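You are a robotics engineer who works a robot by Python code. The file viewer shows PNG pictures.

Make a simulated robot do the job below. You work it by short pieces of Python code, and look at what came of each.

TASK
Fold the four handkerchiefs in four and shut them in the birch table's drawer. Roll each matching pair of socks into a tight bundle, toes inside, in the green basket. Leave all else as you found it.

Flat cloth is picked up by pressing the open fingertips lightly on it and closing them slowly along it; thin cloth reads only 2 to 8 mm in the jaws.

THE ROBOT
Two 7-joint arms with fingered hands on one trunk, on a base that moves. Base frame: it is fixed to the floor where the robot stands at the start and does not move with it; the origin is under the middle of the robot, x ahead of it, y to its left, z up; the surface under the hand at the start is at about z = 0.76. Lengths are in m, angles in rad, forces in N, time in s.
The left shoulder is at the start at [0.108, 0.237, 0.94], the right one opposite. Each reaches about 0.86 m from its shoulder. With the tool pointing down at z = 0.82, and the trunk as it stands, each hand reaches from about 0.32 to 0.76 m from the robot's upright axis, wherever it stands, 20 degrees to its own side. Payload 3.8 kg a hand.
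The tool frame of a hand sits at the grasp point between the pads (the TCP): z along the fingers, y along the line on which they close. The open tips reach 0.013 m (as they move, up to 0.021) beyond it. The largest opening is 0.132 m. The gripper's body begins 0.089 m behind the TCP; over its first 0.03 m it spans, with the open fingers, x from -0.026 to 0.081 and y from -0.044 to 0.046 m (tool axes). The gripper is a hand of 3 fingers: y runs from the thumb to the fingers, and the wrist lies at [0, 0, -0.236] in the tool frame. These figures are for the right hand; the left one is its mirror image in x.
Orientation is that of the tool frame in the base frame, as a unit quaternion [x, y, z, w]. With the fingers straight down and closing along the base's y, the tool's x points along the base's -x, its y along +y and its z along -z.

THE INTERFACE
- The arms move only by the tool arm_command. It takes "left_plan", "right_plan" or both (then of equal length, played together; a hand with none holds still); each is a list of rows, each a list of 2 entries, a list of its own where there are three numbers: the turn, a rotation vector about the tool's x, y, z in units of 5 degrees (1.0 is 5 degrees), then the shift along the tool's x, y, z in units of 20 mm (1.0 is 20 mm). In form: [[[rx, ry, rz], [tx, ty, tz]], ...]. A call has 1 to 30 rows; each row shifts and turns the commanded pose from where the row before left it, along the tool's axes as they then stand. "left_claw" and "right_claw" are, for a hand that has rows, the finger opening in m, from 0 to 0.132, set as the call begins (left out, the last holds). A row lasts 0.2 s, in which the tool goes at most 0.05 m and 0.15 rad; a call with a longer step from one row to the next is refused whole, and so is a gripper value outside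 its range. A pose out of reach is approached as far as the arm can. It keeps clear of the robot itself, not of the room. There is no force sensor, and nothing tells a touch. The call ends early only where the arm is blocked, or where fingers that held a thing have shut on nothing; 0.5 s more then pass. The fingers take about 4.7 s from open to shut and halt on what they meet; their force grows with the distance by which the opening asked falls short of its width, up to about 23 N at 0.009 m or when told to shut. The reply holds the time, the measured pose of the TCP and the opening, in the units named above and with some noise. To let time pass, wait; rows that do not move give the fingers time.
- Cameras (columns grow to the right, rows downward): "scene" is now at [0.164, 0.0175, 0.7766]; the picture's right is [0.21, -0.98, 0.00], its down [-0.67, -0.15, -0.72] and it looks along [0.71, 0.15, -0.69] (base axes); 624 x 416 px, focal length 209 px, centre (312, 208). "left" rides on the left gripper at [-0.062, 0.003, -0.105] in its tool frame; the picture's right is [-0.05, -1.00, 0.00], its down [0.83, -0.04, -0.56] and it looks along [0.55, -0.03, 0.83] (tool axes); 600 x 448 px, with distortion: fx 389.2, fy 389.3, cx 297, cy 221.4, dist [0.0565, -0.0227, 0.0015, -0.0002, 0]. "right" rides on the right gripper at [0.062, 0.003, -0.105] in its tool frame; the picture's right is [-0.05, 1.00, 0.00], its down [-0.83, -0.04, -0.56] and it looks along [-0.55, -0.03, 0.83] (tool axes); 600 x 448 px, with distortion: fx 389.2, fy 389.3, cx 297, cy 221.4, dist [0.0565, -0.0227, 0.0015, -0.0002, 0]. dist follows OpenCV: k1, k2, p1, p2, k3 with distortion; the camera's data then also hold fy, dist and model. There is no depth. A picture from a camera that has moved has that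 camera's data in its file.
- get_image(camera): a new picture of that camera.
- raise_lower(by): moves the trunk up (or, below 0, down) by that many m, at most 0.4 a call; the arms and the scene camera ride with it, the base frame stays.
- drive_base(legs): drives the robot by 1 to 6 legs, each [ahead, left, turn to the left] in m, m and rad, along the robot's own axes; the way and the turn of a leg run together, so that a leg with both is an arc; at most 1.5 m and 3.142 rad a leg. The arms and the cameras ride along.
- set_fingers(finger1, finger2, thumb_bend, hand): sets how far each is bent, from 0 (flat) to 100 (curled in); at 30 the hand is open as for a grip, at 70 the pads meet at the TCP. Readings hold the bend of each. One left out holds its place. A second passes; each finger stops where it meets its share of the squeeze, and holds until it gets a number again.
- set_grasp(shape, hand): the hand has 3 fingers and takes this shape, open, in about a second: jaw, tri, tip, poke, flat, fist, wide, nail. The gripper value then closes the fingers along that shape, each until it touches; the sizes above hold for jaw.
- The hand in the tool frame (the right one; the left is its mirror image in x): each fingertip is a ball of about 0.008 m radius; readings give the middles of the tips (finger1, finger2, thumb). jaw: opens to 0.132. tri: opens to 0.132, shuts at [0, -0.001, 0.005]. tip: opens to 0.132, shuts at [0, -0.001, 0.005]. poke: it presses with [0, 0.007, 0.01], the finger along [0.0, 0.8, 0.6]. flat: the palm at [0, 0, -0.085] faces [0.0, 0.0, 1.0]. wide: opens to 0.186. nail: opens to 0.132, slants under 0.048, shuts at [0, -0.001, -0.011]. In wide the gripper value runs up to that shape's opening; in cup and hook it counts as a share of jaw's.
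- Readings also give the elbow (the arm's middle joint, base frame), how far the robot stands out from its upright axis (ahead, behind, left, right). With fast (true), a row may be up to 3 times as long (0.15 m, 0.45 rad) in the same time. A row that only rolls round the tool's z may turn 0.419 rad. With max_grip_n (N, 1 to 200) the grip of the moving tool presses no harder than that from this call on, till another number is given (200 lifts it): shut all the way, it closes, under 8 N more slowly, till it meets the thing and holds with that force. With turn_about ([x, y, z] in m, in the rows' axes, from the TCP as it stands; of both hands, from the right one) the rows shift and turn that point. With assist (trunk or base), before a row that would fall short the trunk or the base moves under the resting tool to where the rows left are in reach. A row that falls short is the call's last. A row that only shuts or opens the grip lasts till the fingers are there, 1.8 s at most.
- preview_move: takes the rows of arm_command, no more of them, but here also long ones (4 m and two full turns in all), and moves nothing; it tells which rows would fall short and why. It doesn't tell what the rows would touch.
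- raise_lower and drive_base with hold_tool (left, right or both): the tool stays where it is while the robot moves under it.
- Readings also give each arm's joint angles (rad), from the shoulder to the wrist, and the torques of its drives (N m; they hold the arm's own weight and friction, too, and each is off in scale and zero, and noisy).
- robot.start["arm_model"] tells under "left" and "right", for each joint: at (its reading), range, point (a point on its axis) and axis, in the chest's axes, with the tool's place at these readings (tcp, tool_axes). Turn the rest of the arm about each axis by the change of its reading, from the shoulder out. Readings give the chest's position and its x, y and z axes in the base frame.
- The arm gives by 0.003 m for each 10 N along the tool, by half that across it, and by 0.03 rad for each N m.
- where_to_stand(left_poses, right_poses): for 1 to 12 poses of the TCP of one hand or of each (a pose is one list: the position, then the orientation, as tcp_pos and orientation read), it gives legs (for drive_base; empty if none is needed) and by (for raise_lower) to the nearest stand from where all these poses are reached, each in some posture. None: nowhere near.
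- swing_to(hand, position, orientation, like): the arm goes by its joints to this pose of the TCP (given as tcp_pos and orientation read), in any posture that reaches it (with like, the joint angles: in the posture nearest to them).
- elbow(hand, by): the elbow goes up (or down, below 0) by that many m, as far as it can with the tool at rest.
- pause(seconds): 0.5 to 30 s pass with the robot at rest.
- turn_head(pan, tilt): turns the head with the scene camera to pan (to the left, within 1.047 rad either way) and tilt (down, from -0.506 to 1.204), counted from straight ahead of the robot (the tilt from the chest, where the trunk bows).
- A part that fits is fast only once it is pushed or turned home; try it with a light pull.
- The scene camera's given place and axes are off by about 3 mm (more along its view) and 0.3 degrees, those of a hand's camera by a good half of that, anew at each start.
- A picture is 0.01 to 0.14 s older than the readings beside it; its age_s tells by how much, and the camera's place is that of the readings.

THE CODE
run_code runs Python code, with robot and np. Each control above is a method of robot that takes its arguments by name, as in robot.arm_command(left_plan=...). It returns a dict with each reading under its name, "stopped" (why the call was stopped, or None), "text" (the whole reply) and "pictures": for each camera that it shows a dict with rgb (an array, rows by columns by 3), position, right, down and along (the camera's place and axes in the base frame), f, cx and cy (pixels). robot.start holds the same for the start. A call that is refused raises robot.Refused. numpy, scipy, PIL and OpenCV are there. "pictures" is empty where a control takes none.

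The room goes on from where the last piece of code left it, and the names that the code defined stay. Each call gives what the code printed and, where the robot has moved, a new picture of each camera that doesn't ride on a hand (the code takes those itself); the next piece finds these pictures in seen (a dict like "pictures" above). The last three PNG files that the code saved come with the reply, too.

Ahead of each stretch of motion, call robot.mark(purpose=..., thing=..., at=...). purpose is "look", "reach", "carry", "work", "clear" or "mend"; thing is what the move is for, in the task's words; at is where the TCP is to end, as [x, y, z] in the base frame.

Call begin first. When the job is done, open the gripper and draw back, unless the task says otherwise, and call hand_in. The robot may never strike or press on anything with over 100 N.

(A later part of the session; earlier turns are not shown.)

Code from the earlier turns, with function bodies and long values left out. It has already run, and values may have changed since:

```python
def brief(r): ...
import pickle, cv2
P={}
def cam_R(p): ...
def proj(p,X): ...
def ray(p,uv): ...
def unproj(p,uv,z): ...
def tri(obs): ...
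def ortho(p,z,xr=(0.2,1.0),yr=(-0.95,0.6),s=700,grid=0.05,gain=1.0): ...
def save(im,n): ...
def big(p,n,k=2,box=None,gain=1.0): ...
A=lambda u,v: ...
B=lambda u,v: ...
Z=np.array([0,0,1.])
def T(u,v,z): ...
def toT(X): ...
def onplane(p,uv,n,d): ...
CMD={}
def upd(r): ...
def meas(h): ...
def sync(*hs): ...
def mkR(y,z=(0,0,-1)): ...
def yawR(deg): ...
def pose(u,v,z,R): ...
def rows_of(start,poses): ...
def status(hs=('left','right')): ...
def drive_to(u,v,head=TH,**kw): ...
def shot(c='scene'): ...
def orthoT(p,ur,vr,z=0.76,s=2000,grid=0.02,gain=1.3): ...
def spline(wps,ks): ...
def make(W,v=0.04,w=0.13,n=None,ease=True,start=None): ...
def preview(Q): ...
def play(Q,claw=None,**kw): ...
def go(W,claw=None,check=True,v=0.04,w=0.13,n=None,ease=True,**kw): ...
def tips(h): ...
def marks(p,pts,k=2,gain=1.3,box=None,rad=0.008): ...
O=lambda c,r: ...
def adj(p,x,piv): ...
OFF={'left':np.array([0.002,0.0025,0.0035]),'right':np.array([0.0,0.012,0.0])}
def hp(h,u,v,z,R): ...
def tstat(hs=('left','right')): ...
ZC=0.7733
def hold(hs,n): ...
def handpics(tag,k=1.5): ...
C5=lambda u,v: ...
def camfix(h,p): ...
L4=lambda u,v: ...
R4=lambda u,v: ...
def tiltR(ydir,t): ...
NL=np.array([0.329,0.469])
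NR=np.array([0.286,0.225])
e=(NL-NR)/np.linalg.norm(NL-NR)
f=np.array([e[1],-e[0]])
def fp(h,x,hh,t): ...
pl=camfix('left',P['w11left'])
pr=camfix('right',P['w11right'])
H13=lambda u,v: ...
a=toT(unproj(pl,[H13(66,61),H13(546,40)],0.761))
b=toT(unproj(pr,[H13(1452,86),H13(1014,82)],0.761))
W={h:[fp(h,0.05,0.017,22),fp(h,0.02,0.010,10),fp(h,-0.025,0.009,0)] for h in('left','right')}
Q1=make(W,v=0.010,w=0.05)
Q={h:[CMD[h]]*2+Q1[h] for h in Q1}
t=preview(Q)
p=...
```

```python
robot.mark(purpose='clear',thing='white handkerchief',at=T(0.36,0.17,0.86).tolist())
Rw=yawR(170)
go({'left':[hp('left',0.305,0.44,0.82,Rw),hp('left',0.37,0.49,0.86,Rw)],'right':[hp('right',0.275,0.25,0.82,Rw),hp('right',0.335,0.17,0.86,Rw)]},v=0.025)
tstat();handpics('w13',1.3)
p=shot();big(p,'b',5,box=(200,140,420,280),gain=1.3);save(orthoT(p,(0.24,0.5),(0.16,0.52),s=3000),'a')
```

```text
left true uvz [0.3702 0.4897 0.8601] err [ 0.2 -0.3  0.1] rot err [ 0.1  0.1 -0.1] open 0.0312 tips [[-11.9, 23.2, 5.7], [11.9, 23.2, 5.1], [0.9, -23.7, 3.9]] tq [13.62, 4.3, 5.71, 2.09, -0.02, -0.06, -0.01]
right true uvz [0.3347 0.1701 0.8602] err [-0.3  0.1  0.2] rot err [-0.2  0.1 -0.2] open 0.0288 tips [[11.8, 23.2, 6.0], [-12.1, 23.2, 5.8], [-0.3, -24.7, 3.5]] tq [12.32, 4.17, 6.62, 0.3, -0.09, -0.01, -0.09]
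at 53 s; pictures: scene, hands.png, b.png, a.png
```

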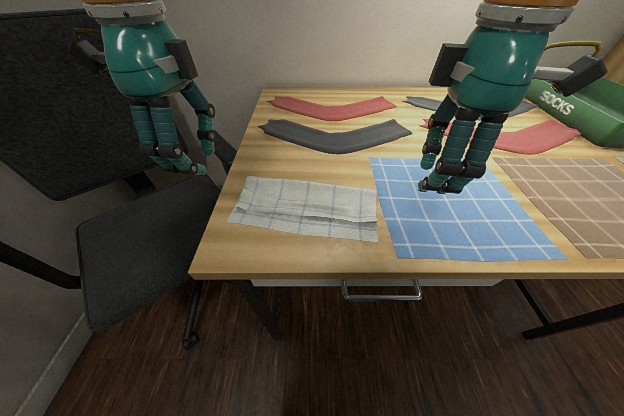

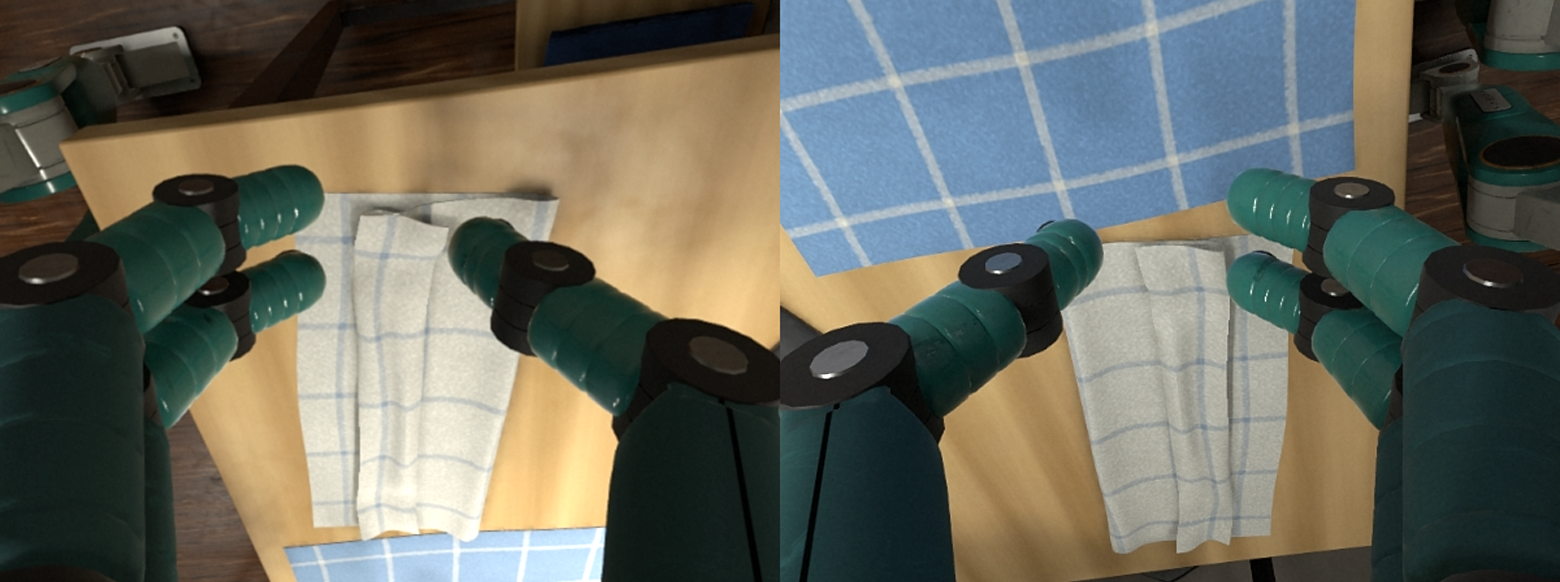

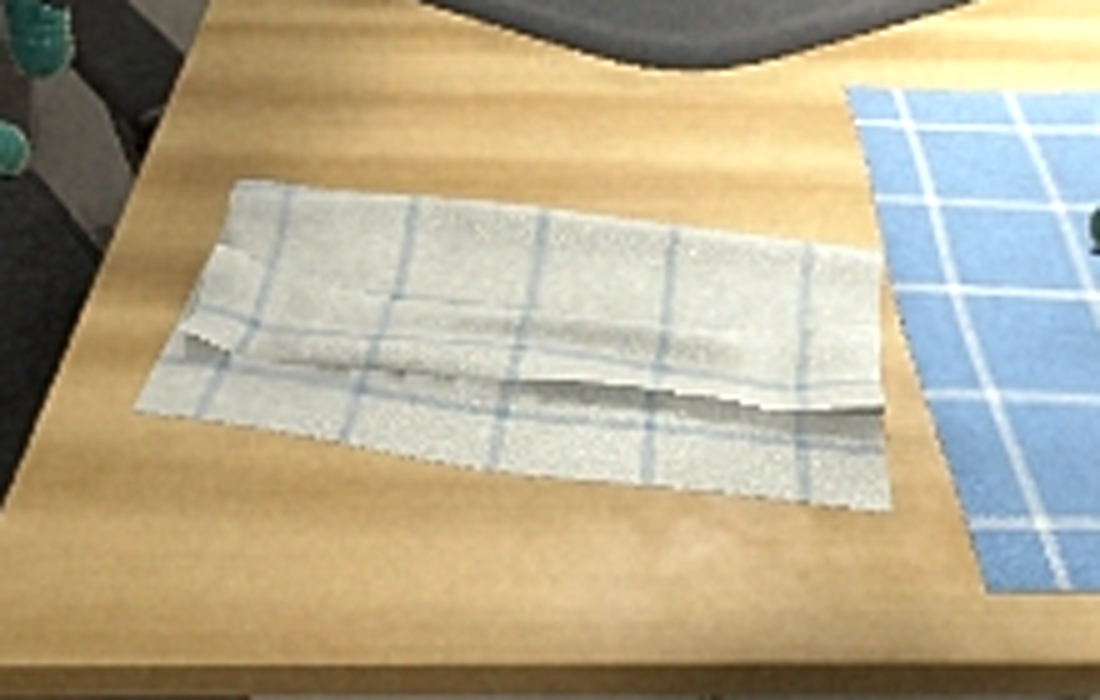

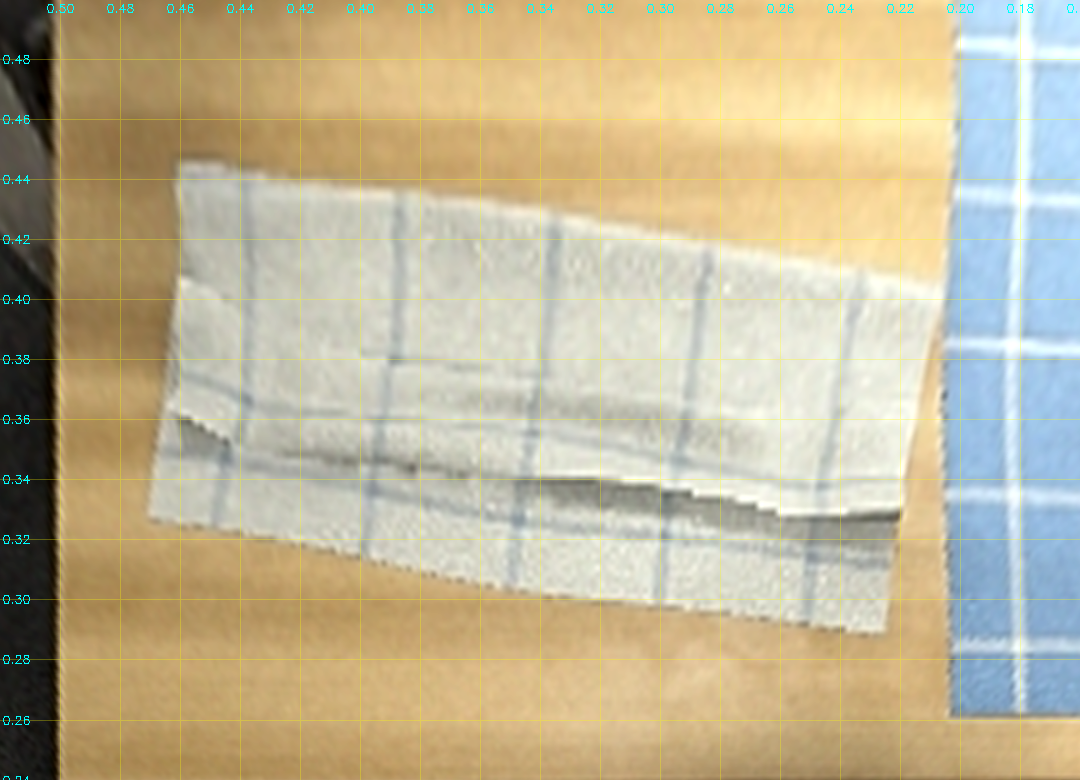

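```python
robot.mark(purpose='mend',thing='white handkerchief',at=T(0.30,0.26,0.776).tolist())
def fingerpose(h,uv,zb,ydir,t,w,which='fingers'):
    """pose so that the lowest point of the fingers (or thumb) is over uv, zb above the one-layer contact height"""
    R=tiltR(ydir,t);loc=np.array([0,0.008+w/2,0.005]) if which=='fingers' else np.array([0,-0.009-w/2,0.004])
    c=np.array([uv[0],uv[1],ZC-0.005+zb])-toT(R.apply(loc))
    return hp(h,*c,R)
c0={'left':np.array([0.381,0.412]),'right':np.array([0.352,0.268])}
go({h:[fingerpose(h,c0[h],0.03,-f,10,0.03),fingerpose(h,c0[h],0.002,-f,10,0.03)] for h in c0},v=0.02)
tstat()
go({h:[fingerpose(h,c0[h]-0.03*f,0.002,-f,10,0.03)] for h in c0},v=0.008)
tstat();handpics('w14',1.3)
p=shot();big(p,'b',5,box=(200,140,420,280),gain=1.3)
```

```text
left true uvz [0.4022 0.4079 0.7792] err [-0.3 -0.3 -0. ] rot err [0.2 0.1 0.2] open 0.0312 tips [[-11.9, 23.2, 5.7], [11.9, 23.2, 5.1], [0.9, -23.7, 3.9]] tq [13.01, 3.31, 5.42, 3.04, -0.06, -0.18, 0.01]
right true uvz [0.3729 0.2643 0.7793] err [-0.5  0.   0.1] rot err [-0.1 -0.1 -0.2] open 0.0288 tips [[11.8, 23.2, 6.0], [-12.1, 23.2, 5.8], [-0.3, -24.7, 3.5]] tq [13.28, 3.51, 6.27, 1.59, -0.26, 0.02, 0.06]
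left true uvz [0.3736 0.4132 0.7792] err [ 0.7 -0.2 -0. ] rot err [0.1 0.1 0. ] open 0.031 tips [[-11.9, 23.2, 5.7], [11.9, 23.2, 5.1], [0.9, -23.7, 3.9]] tq [12.67, 3.12, 5.45, 3.03, 0.02, -0.06, -0.01]
right true uvz [0.3429 0.2697 0.7797] err [-1.   0.3  0.5] rot err [-0.3 -0.  -0.2] open 0.0288 tips [[11.8, 23.2, 6.0], [-12.1, 23.2, 5.8], [-0.3, -24.7, 3.5]] tq [12.76, 3.93, 5.98, 1.96, -0.21, -0.07, 0.07]
at 57 s; pictures: scene, hands.png, b.png
```

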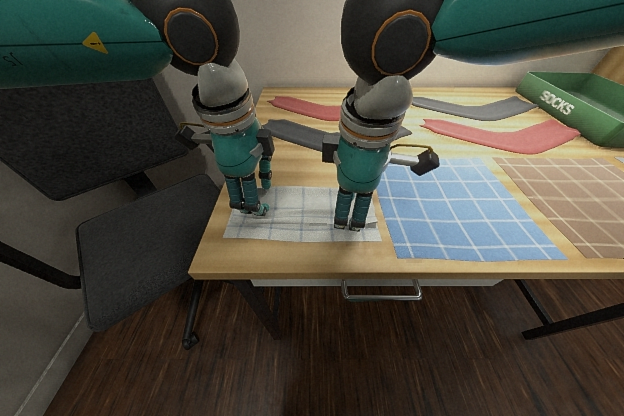

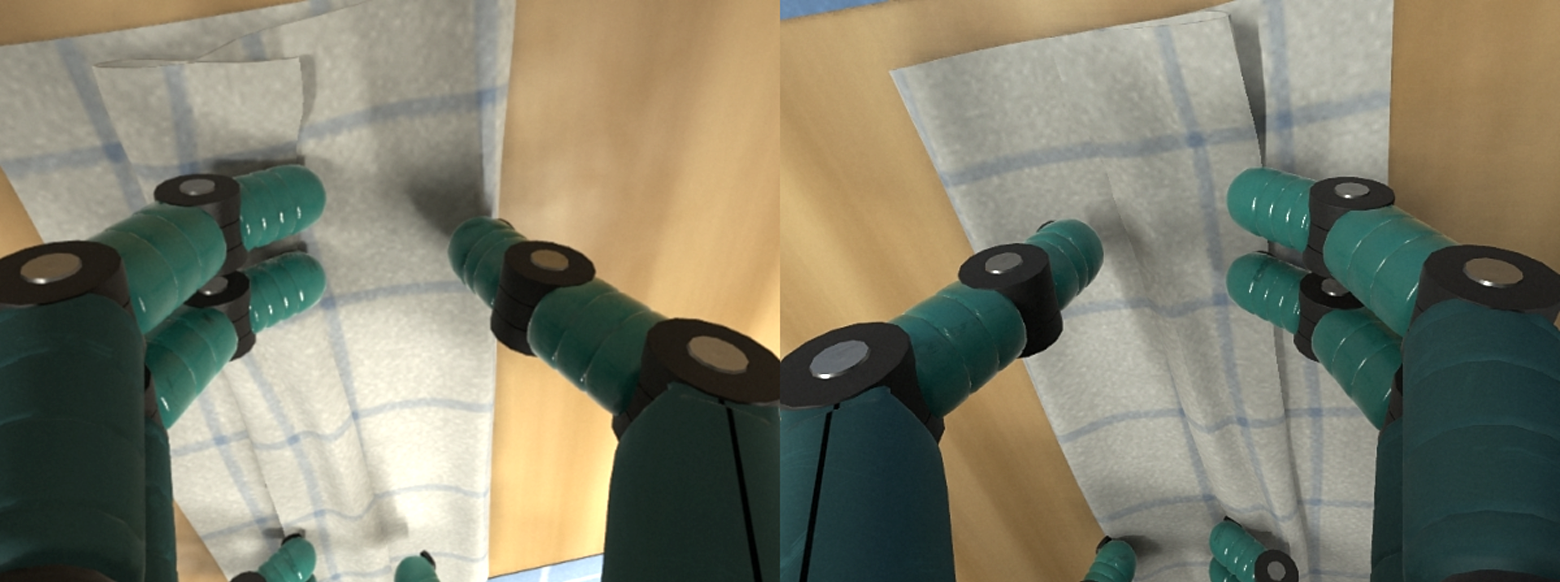

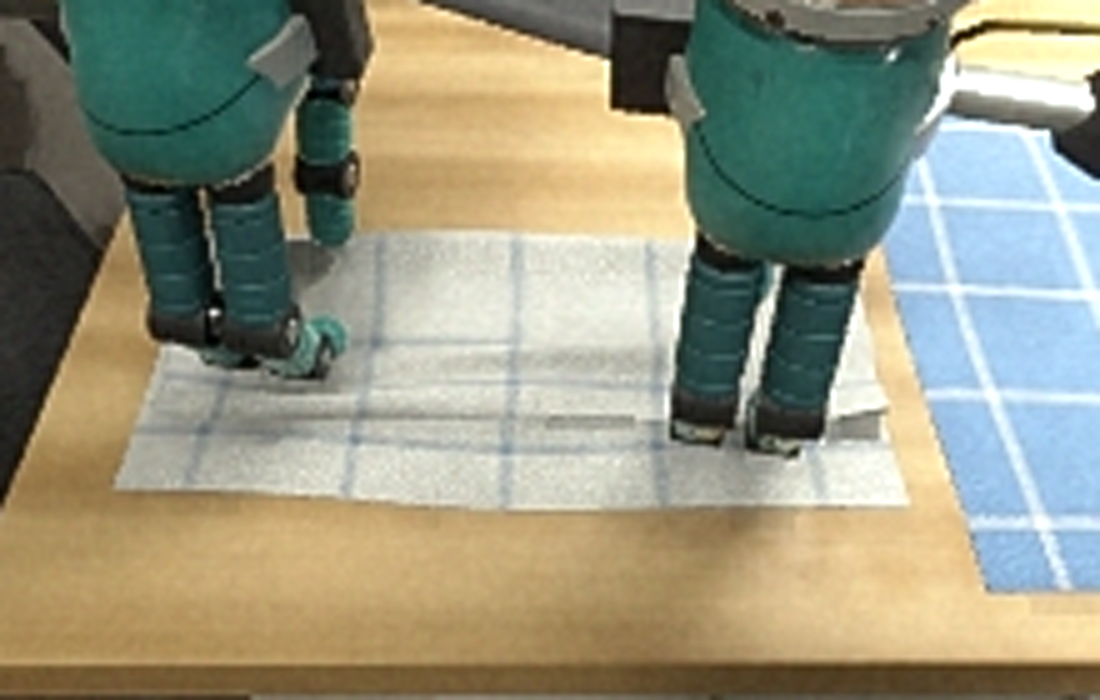

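```python
pl=camfix('left',P['w14left']);pr=camfix('right',P['w14right'])
save(np.hstack([orthoT(x,(0.26,0.46),(0.18,0.5),s=1700,z=0.762) for x in(p,pl,pr)]),'a')
print(toT(unproj(pl,[H13(514,5),H13(500,150),H13(490,420),H13(300,58),H13(305,150)],0.762)).round(3))
print(toT(unproj(pr,[H13(890,70),H13(945,185),H13(1060,435),H13(1110,180)],0.762)).round(3))
```

```text
[[0.411 0.46  0.762]
 [0.408 0.428 0.762]
 [0.405 0.325 0.762]
 [0.363 0.457 0.762]
 [0.36  0.437 0.762]]
[[0.404 0.218 0.762]
 [0.405 0.248 0.762]
 [0.407 0.351 0.762]
 [0.358 0.254 0.762]]
at 57 s; pictures: a.png
```

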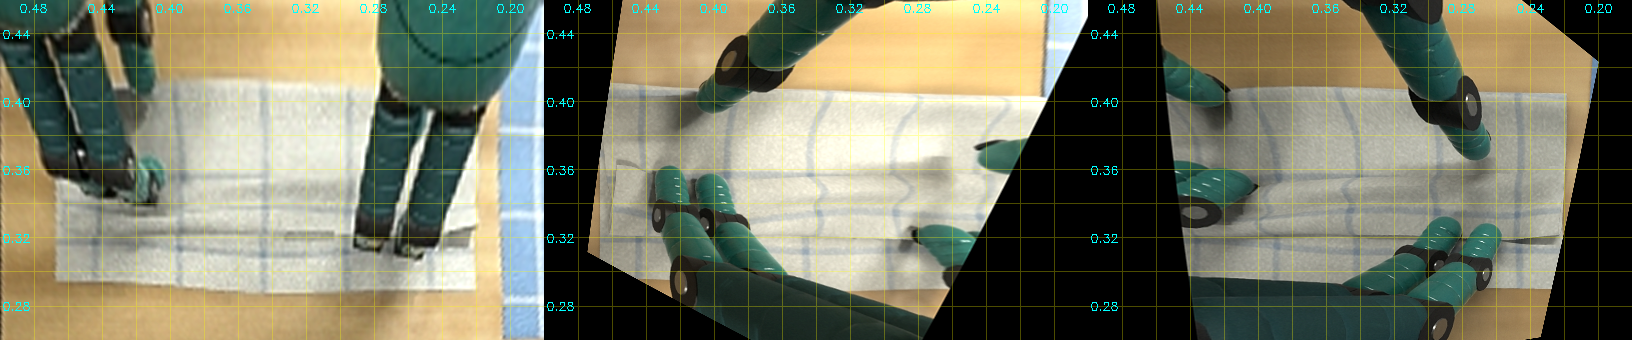

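```python
R180=yawR(180)
c0={'left':np.array([0.378,0.420]),'right':np.array([0.375,0.262])}
robot.mark(purpose='mend',thing='white handkerchief',at=T(0.375,0.25,0.772).tolist())
def cur(h): return toT(CMD[h][0])+OFF[h]
W={h:[hp(h,*(cur(h)[:2]*0.8+c0[h]*0.2),0.795,tiltR(-f,7)),hp(h,*c0[h],0.790,R180),hp(h,*c0[h],0.7715,R180)] for h in c0}
go(W,claw={'left':0.026,'right':0.026},v=0.012,w=0.08)
tstat()
go({h:[hp(h,c0[h][0]-0.012,c0[h][1],0.7715,R180)] for h in c0},claw={'left':0.002,'right':0.002},n=5,ease=False)
tstat();handpics('w15',1.3)
```

```text
left true uvz [0.3784 0.4191 0.7741] err [ 0.4 -0.9  2.6] rot err [-0.2  0.   0.4] open 0.0272 tips [[-11.3, 20.1, 5.1], [12.1, 21.3, 4.7], [0.3, -21.9, 4.2]] tq [11.23, 2.79, 3.79, 2.67, 0.12, -0.21, 0.07]
right true uvz [0.3741 0.2625 0.7733] err [-0.9  0.5  1.8] rot err [-0.1 -0.1  0. ] open 0.0256 tips [[12.3, 20.4, 5.0], [-11.9, 20.0, 4.4], [0.2, -22.0, 3.9]] tq [12.21, 3.32, 4.97, 0.86, -0.08, 0.13, -0.03]
left true uvz [0.3673 0.4186 0.775 ] err [ 1.3 -1.4  3.5] rot err [0.3 0.2 0.2] open 0.0 tips [[-12.0, 5.7, 5.4], [11.6, 6.6, 5.5], [0.8, -6.9, 4.9]] tq [9.39, 3.42, 3.03, 2.41, 0.23, 0.12, 0.02]
right true uvz [0.3631 0.2632 0.7742] err [0.1 1.2 2.7] rot err [ 0.3 -0.   0. ] open 0.0 tips [[12.1, 6.5, 5.8], [-11.6, 7.2, 6.6], [0.3, -7.2, 5.0]] tq [10.8, 3.51, 4.39, 0.92, 0.18, -0.18, -0.04]
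at 61 s; pictures: scene, hands.png
```

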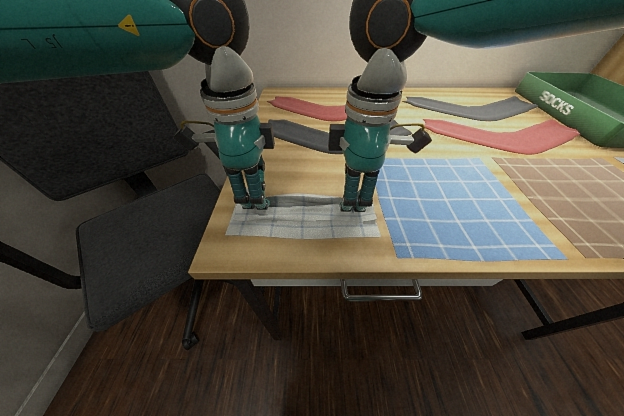

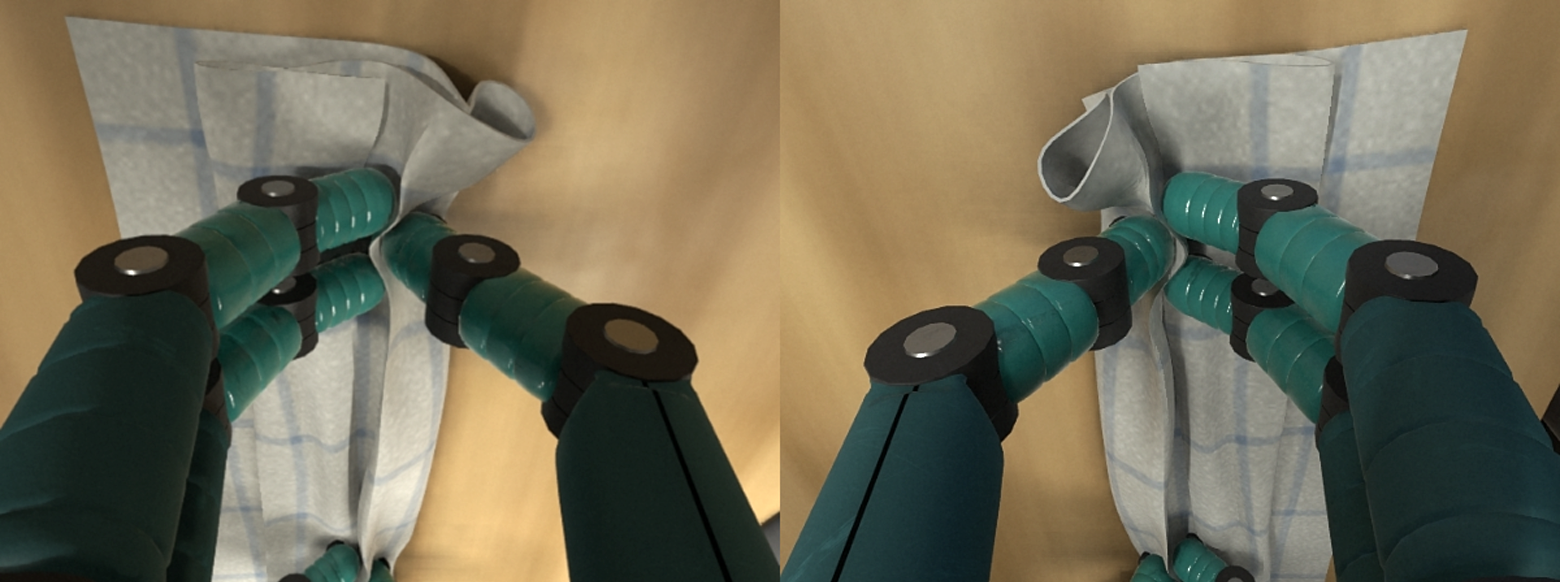

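```python
vv={'left':0.420,'right':0.262}
go({h:[hp(h,0.358,vv[h],ZC+0.04,R180),hp(h,0.335,vv[h],ZC+0.125,R180)] for h in vv},v=0.02)
tstat();handpics('w16',1.3)
p=shot();big(p,'b',4,box=(180,90,440,290),gain=1.3)
```

```text
left true uvz [0.3349 0.4199 0.8985] err [-0.1 -0.1  0.2] rot err [0.1 0.2 0.2] open 0.0 tips [[-11.6, 4.5, 5.1], [11.8, 5.3, 5.4], [0.0, -6.0, 3.8]] tq [13.32, 4.62, 5.6, 1.54, 0.02, 0.64, 0.05]
right true uvz [0.3342 0.2633 0.8989] err [-0.8  1.3  0.6] rot err [ 0.1 -0.1  0.1] open 0.0 tips [[11.9, 4.4, 4.6], [-12.3, 4.8, 5.9], [0.1, -4.9, 3.9]] tq [13.37, 5.67, 6.76, 0.4, -0.06, -0.74, 0.07]
at 64 s; pictures: scene, hands.png, b.png
```

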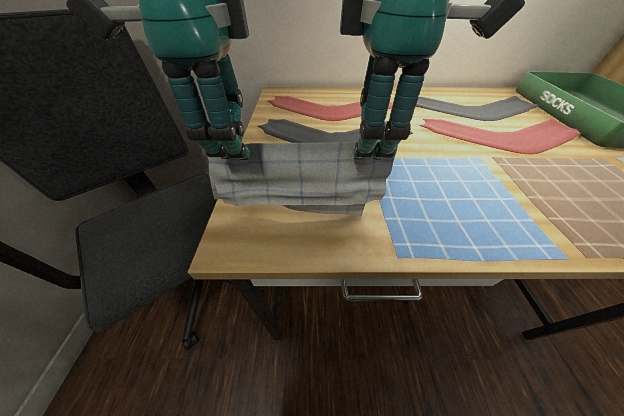

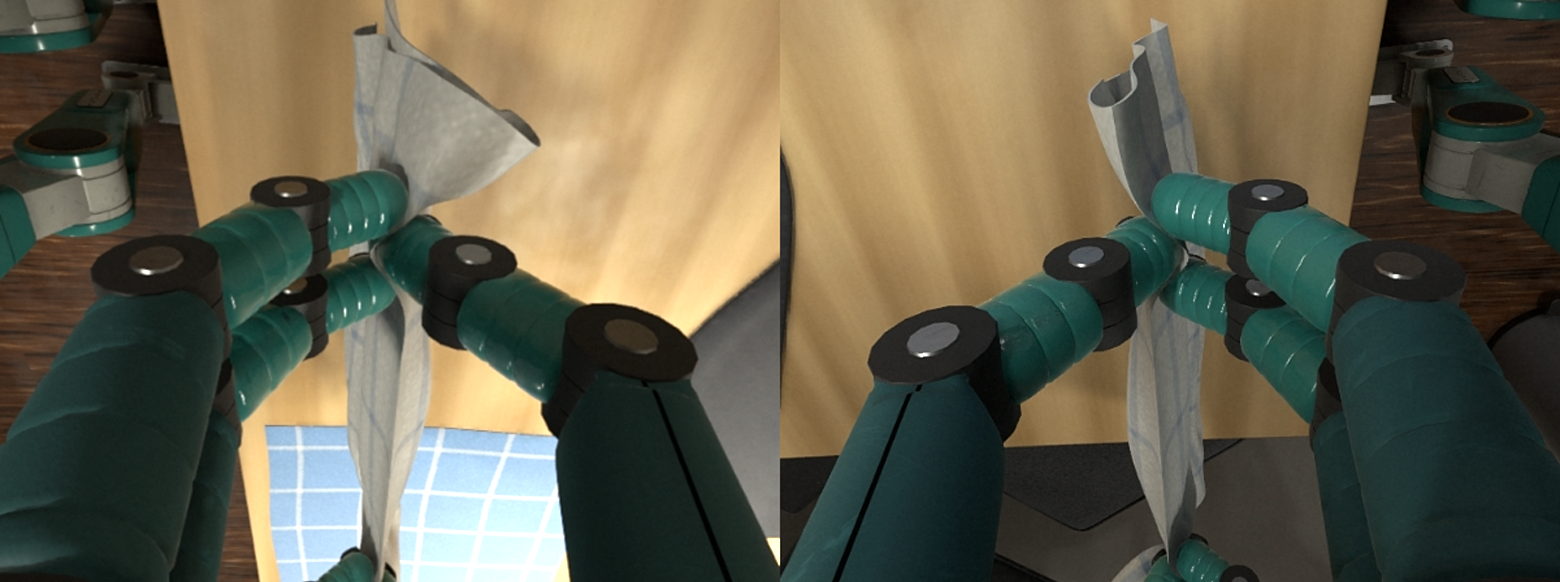

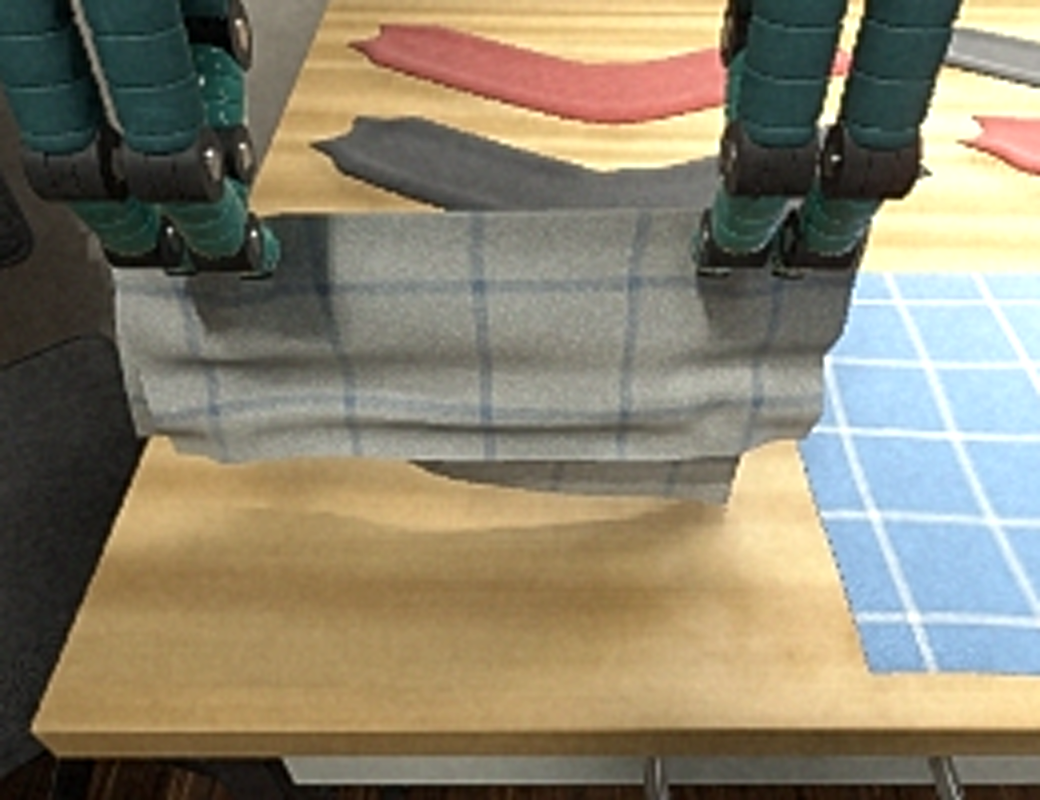

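```python
P['w16']=p
big(P['w16left'],'a',4,box=(220,0,460,260),gain=1.5)
big(P['w16right'],'b',4,box=(180,0,420,260),gain=1.5)
save(np.hstack([np.clip(cv2.resize(P['w15'+c]['rgb'][0:230,x:x+200],None,fx=4,fy=4,interpolation=cv2.INTER_CUBIC)*1.5,0,255).astype(np.uint8) for c,x in(('left',230),('right',170))]),'c')
```

```text
at 64 s; pictures: a.png, b.png, c.png
```

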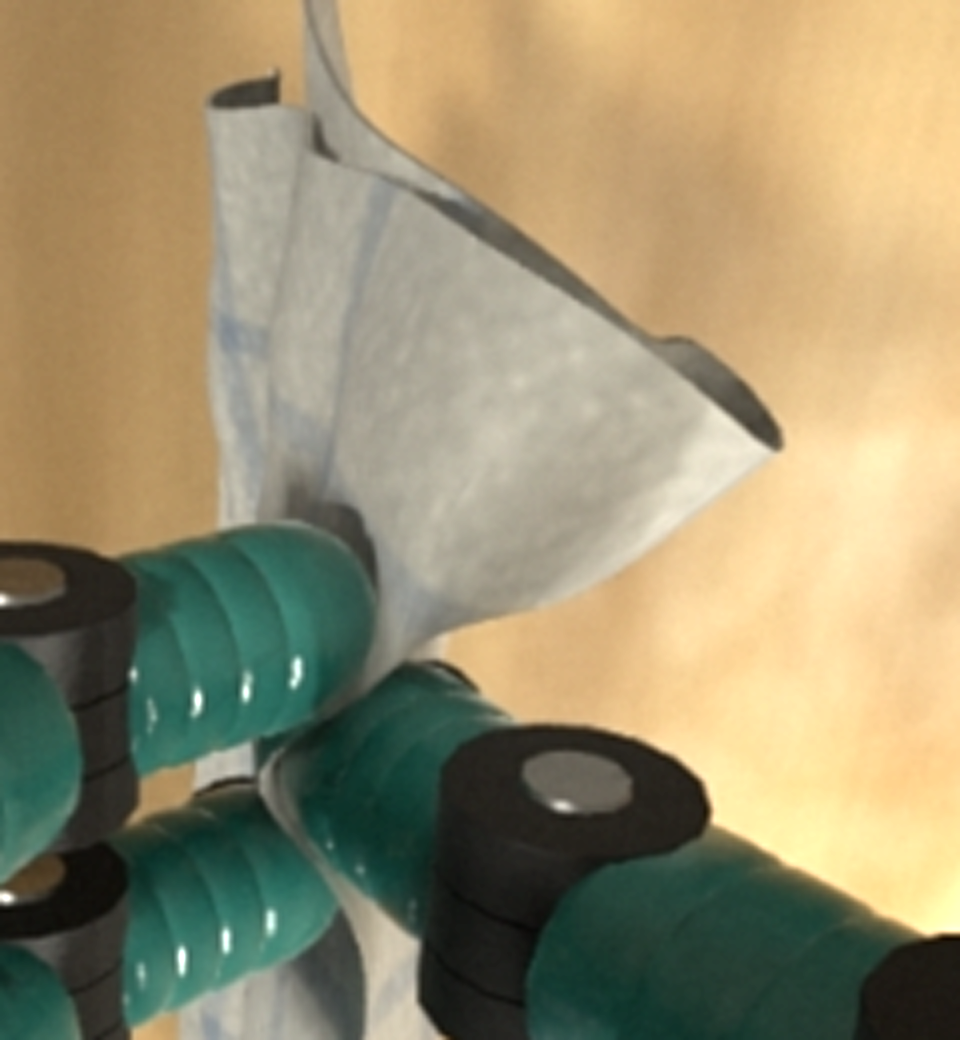

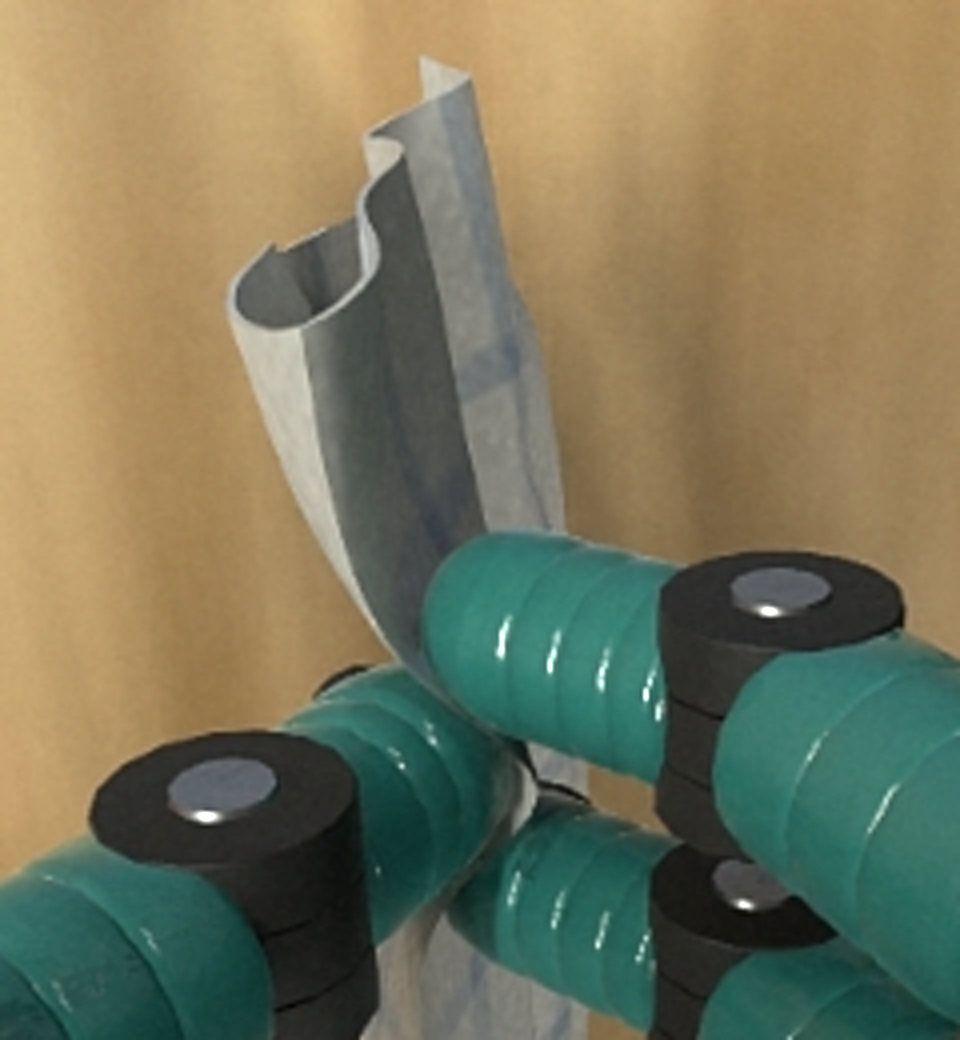

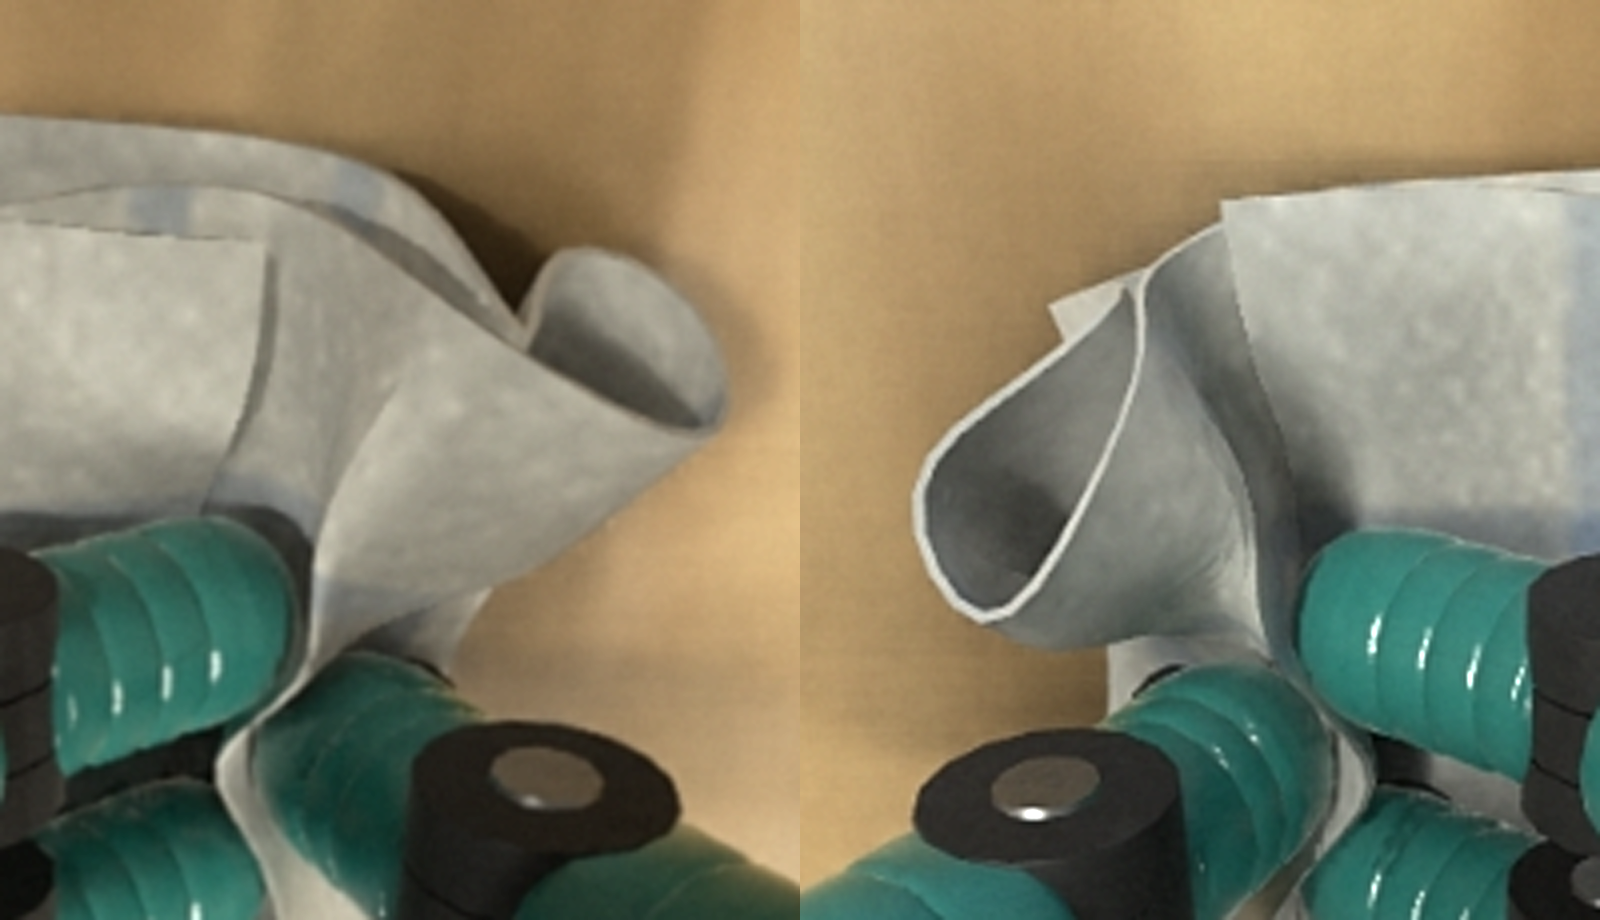

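```python
go({h:[hp(h,0.355,vv[h],ZC+0.100,R180)] for h in vv},v=0.012)
handpics('w17',1.3)
p=shot();P['w17']=p;big(p,'b',4,box=(180,90,440,290),gain=1.3)
```

```text
at 66 s; pictures: scene, hands.png, b.png
```

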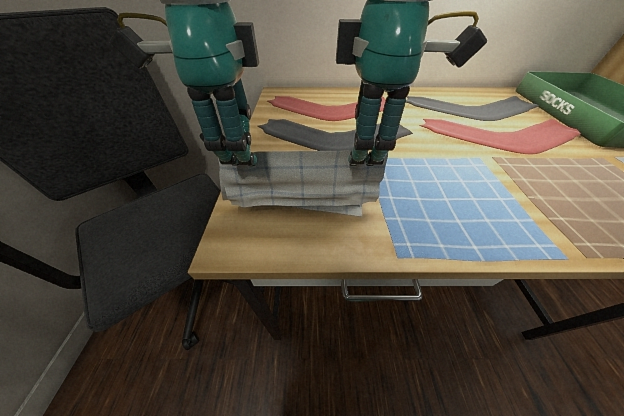

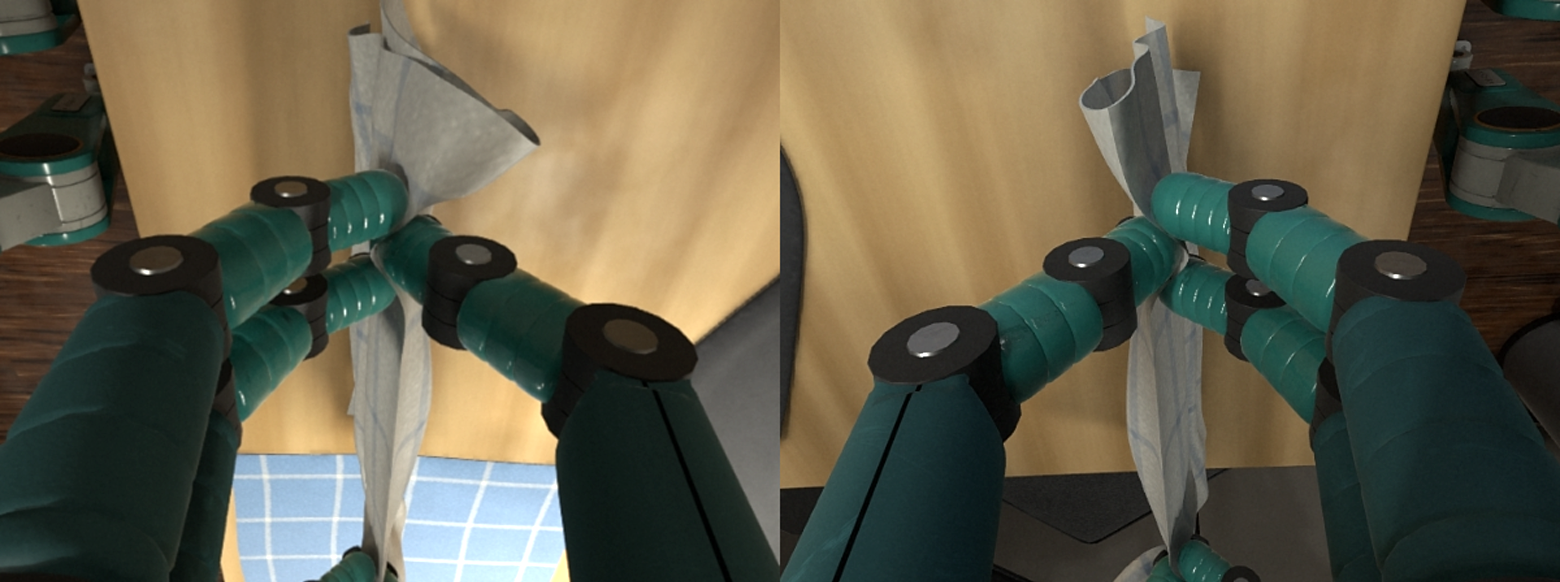

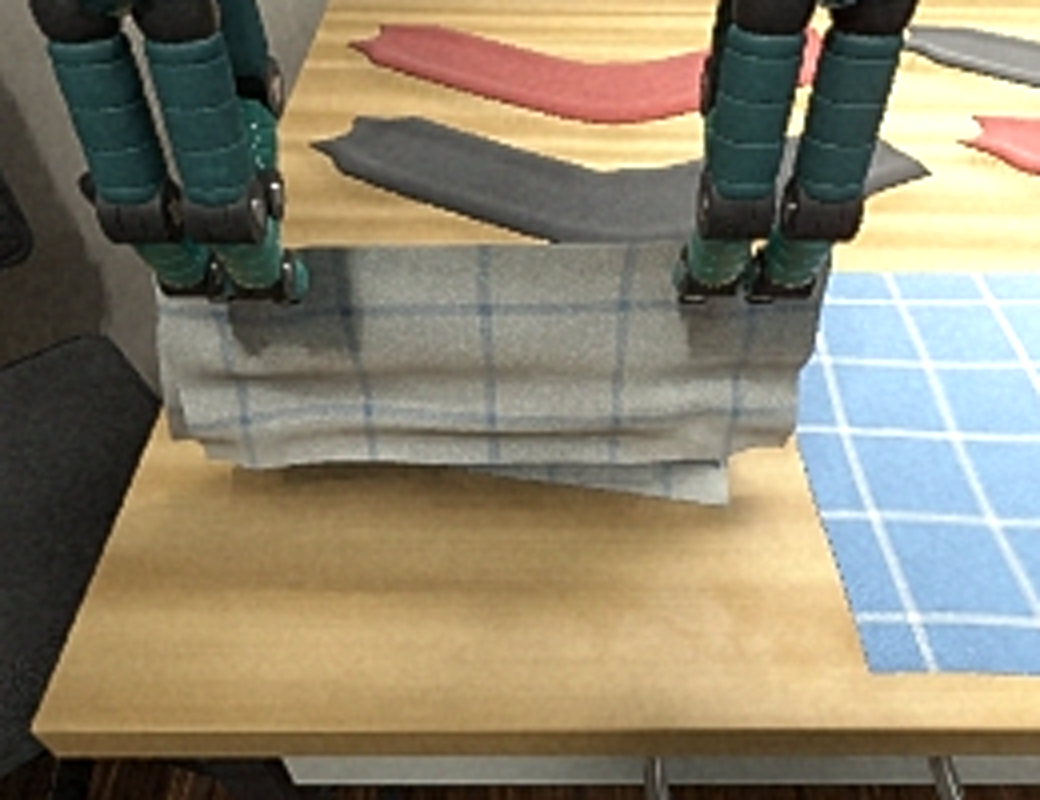

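```python
pl=camfix('left',P['w17left']);pr=camfix('right',P['w17right'])
B4=lambda u,v:np.array([180+(u+.5)/4-.5,90+(v+.5)/4-.5])
for n,o in {'A right':[(pr,H13(1200,71)),(p,B4(727,503))],'B right':[(pr,H13(1146,16)),(p,B4(722,462))],'B right2':[(pr,H13(1167,25)),(p,B4(785,447))],'B left':[(pl,H13(369,22)),(p,B4(205,457))],'B left2':[(pl,H13(349,32)),(p,B4(172,438))]}.items():
    X,e_=tri(o);print(n,toT(X).round(4),e_)
big(p,'a',8,box=(210,170,400,230),gain=1.6)
```

```text
A right [0.34   0.2429 0.7609] [array([-0.3,  0.7]), array([0.2, 0.1])]
B right [0.3643 0.2316 0.7546] [array([-6.5, 19.8]), array([5. , 2.1])]
B right2 [0.3516 0.2223 0.7841] [array([ 0.8, -1.7]), array([-0.5, -0.2])]
B left [0.3471 0.4605 0.782 ] [array([-0.9, -1.6]), array([ 0.4, -0.2])]
B left2 [0.3397 0.4624 0.803 ] [array([-5.5, -9.1]), array([ 2.3, -1.1])]
at 66 s; pictures: a.png
```

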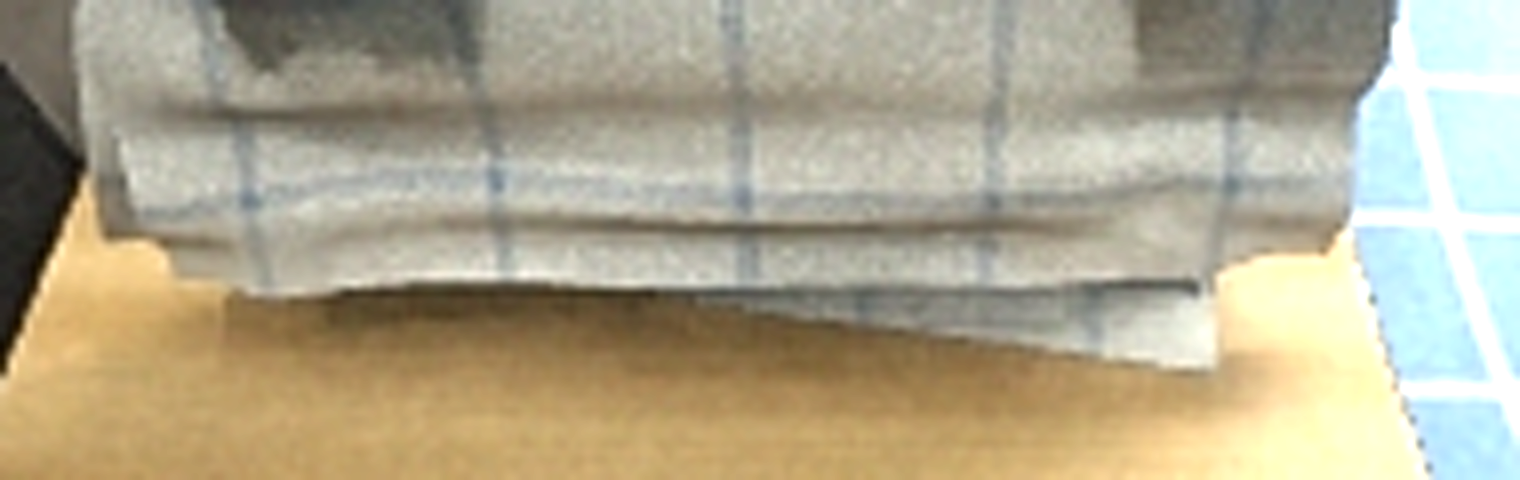

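```python
go({h:[hp(h,0.340,vv[h]+0.004,ZC+0.079,R180),hp(h,0.362,vv[h]+0.006,ZC+0.062,R180)] for h in vv},v=0.008)
handpics('w18',1.3)
p=shot();P['w18']=p;big(p,'b',4,box=(180,90,440,290),gain=1.3)
```

```text
at 68 s; pictures: scene, hands.png, b.png
```

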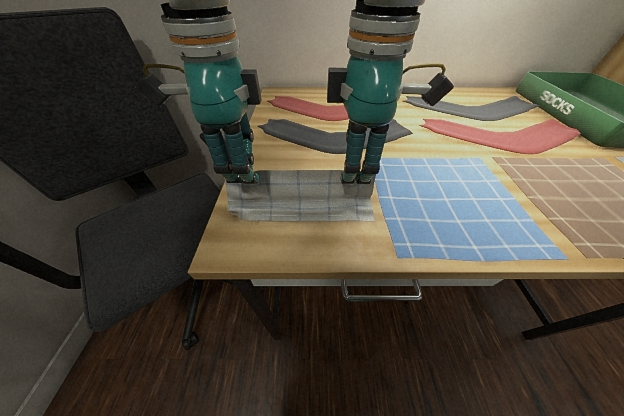

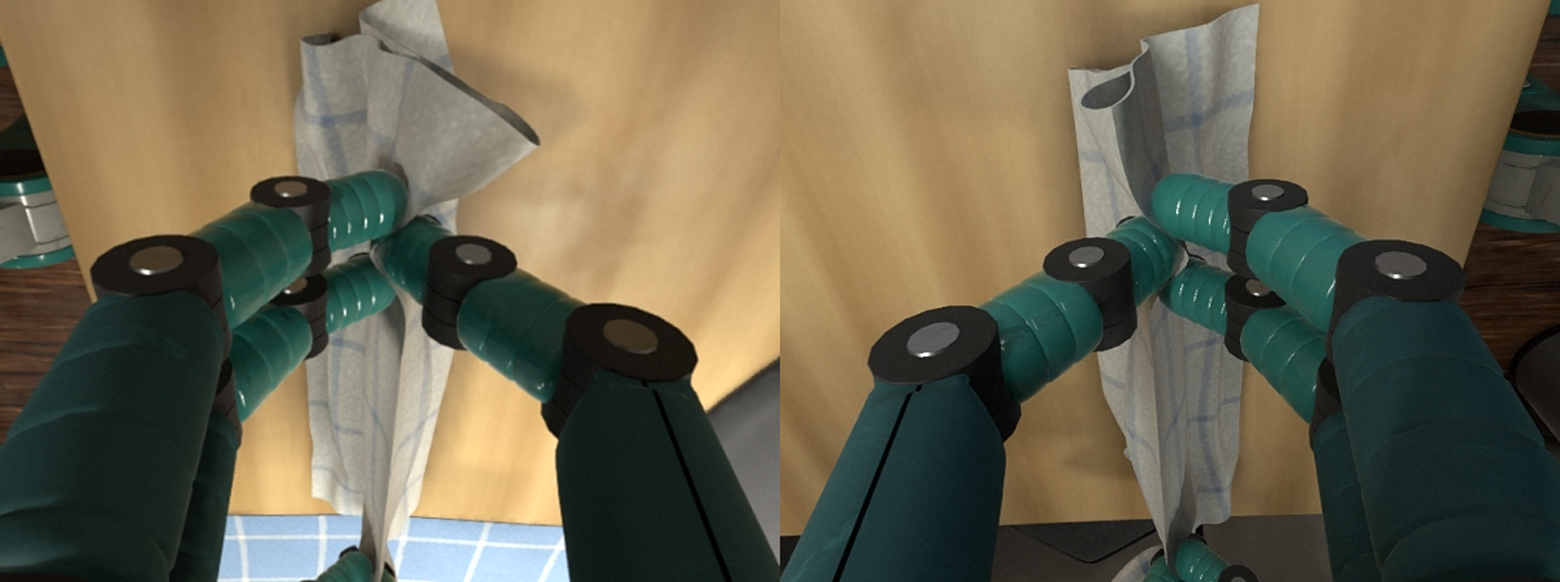

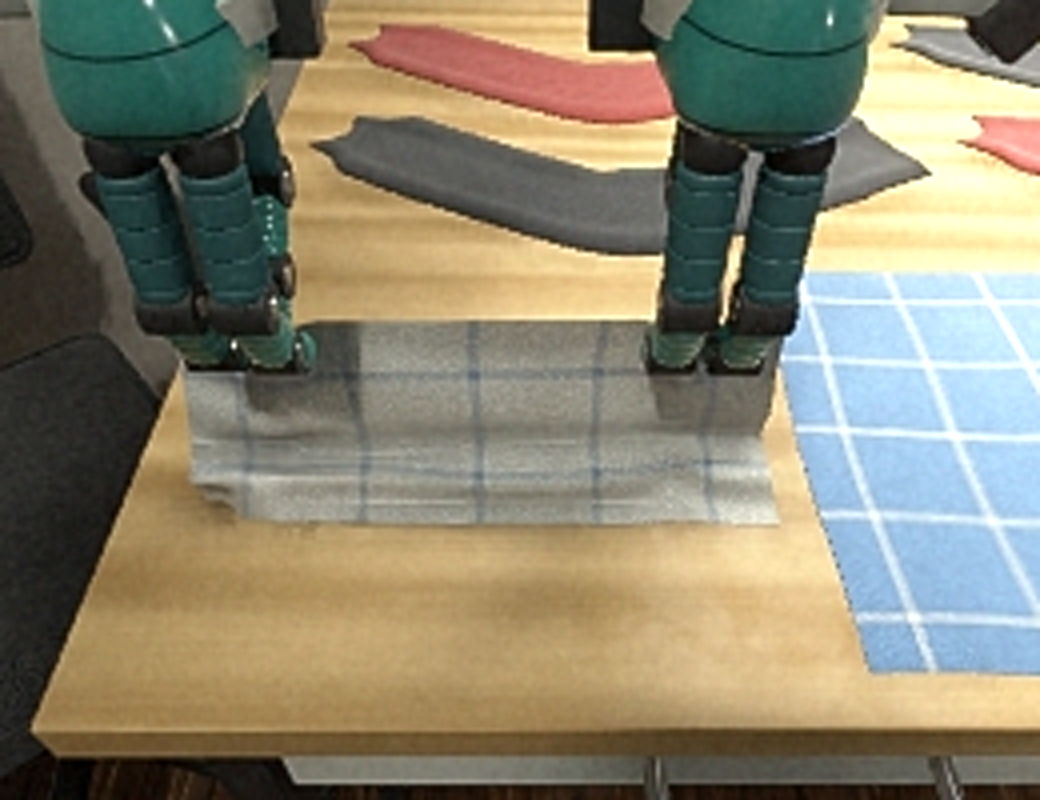

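```python
big(P['w18left'],'a',5,box=(210,0,430,200),gain=1.5)
big(P['w18right'],'b',3,box=(180,0,420,448),gain=1.6)
pl=camfix('left',P['w18left']);pr=camfix('right',P['w18right'])
save(np.hstack([orthoT(x,(0.30,0.44),(0.18,0.5),s=2300,z=0.761) for x in(pl,pr)]),'c')
```

```text
at 68 s; pictures: a.png, b.png, c.png
```

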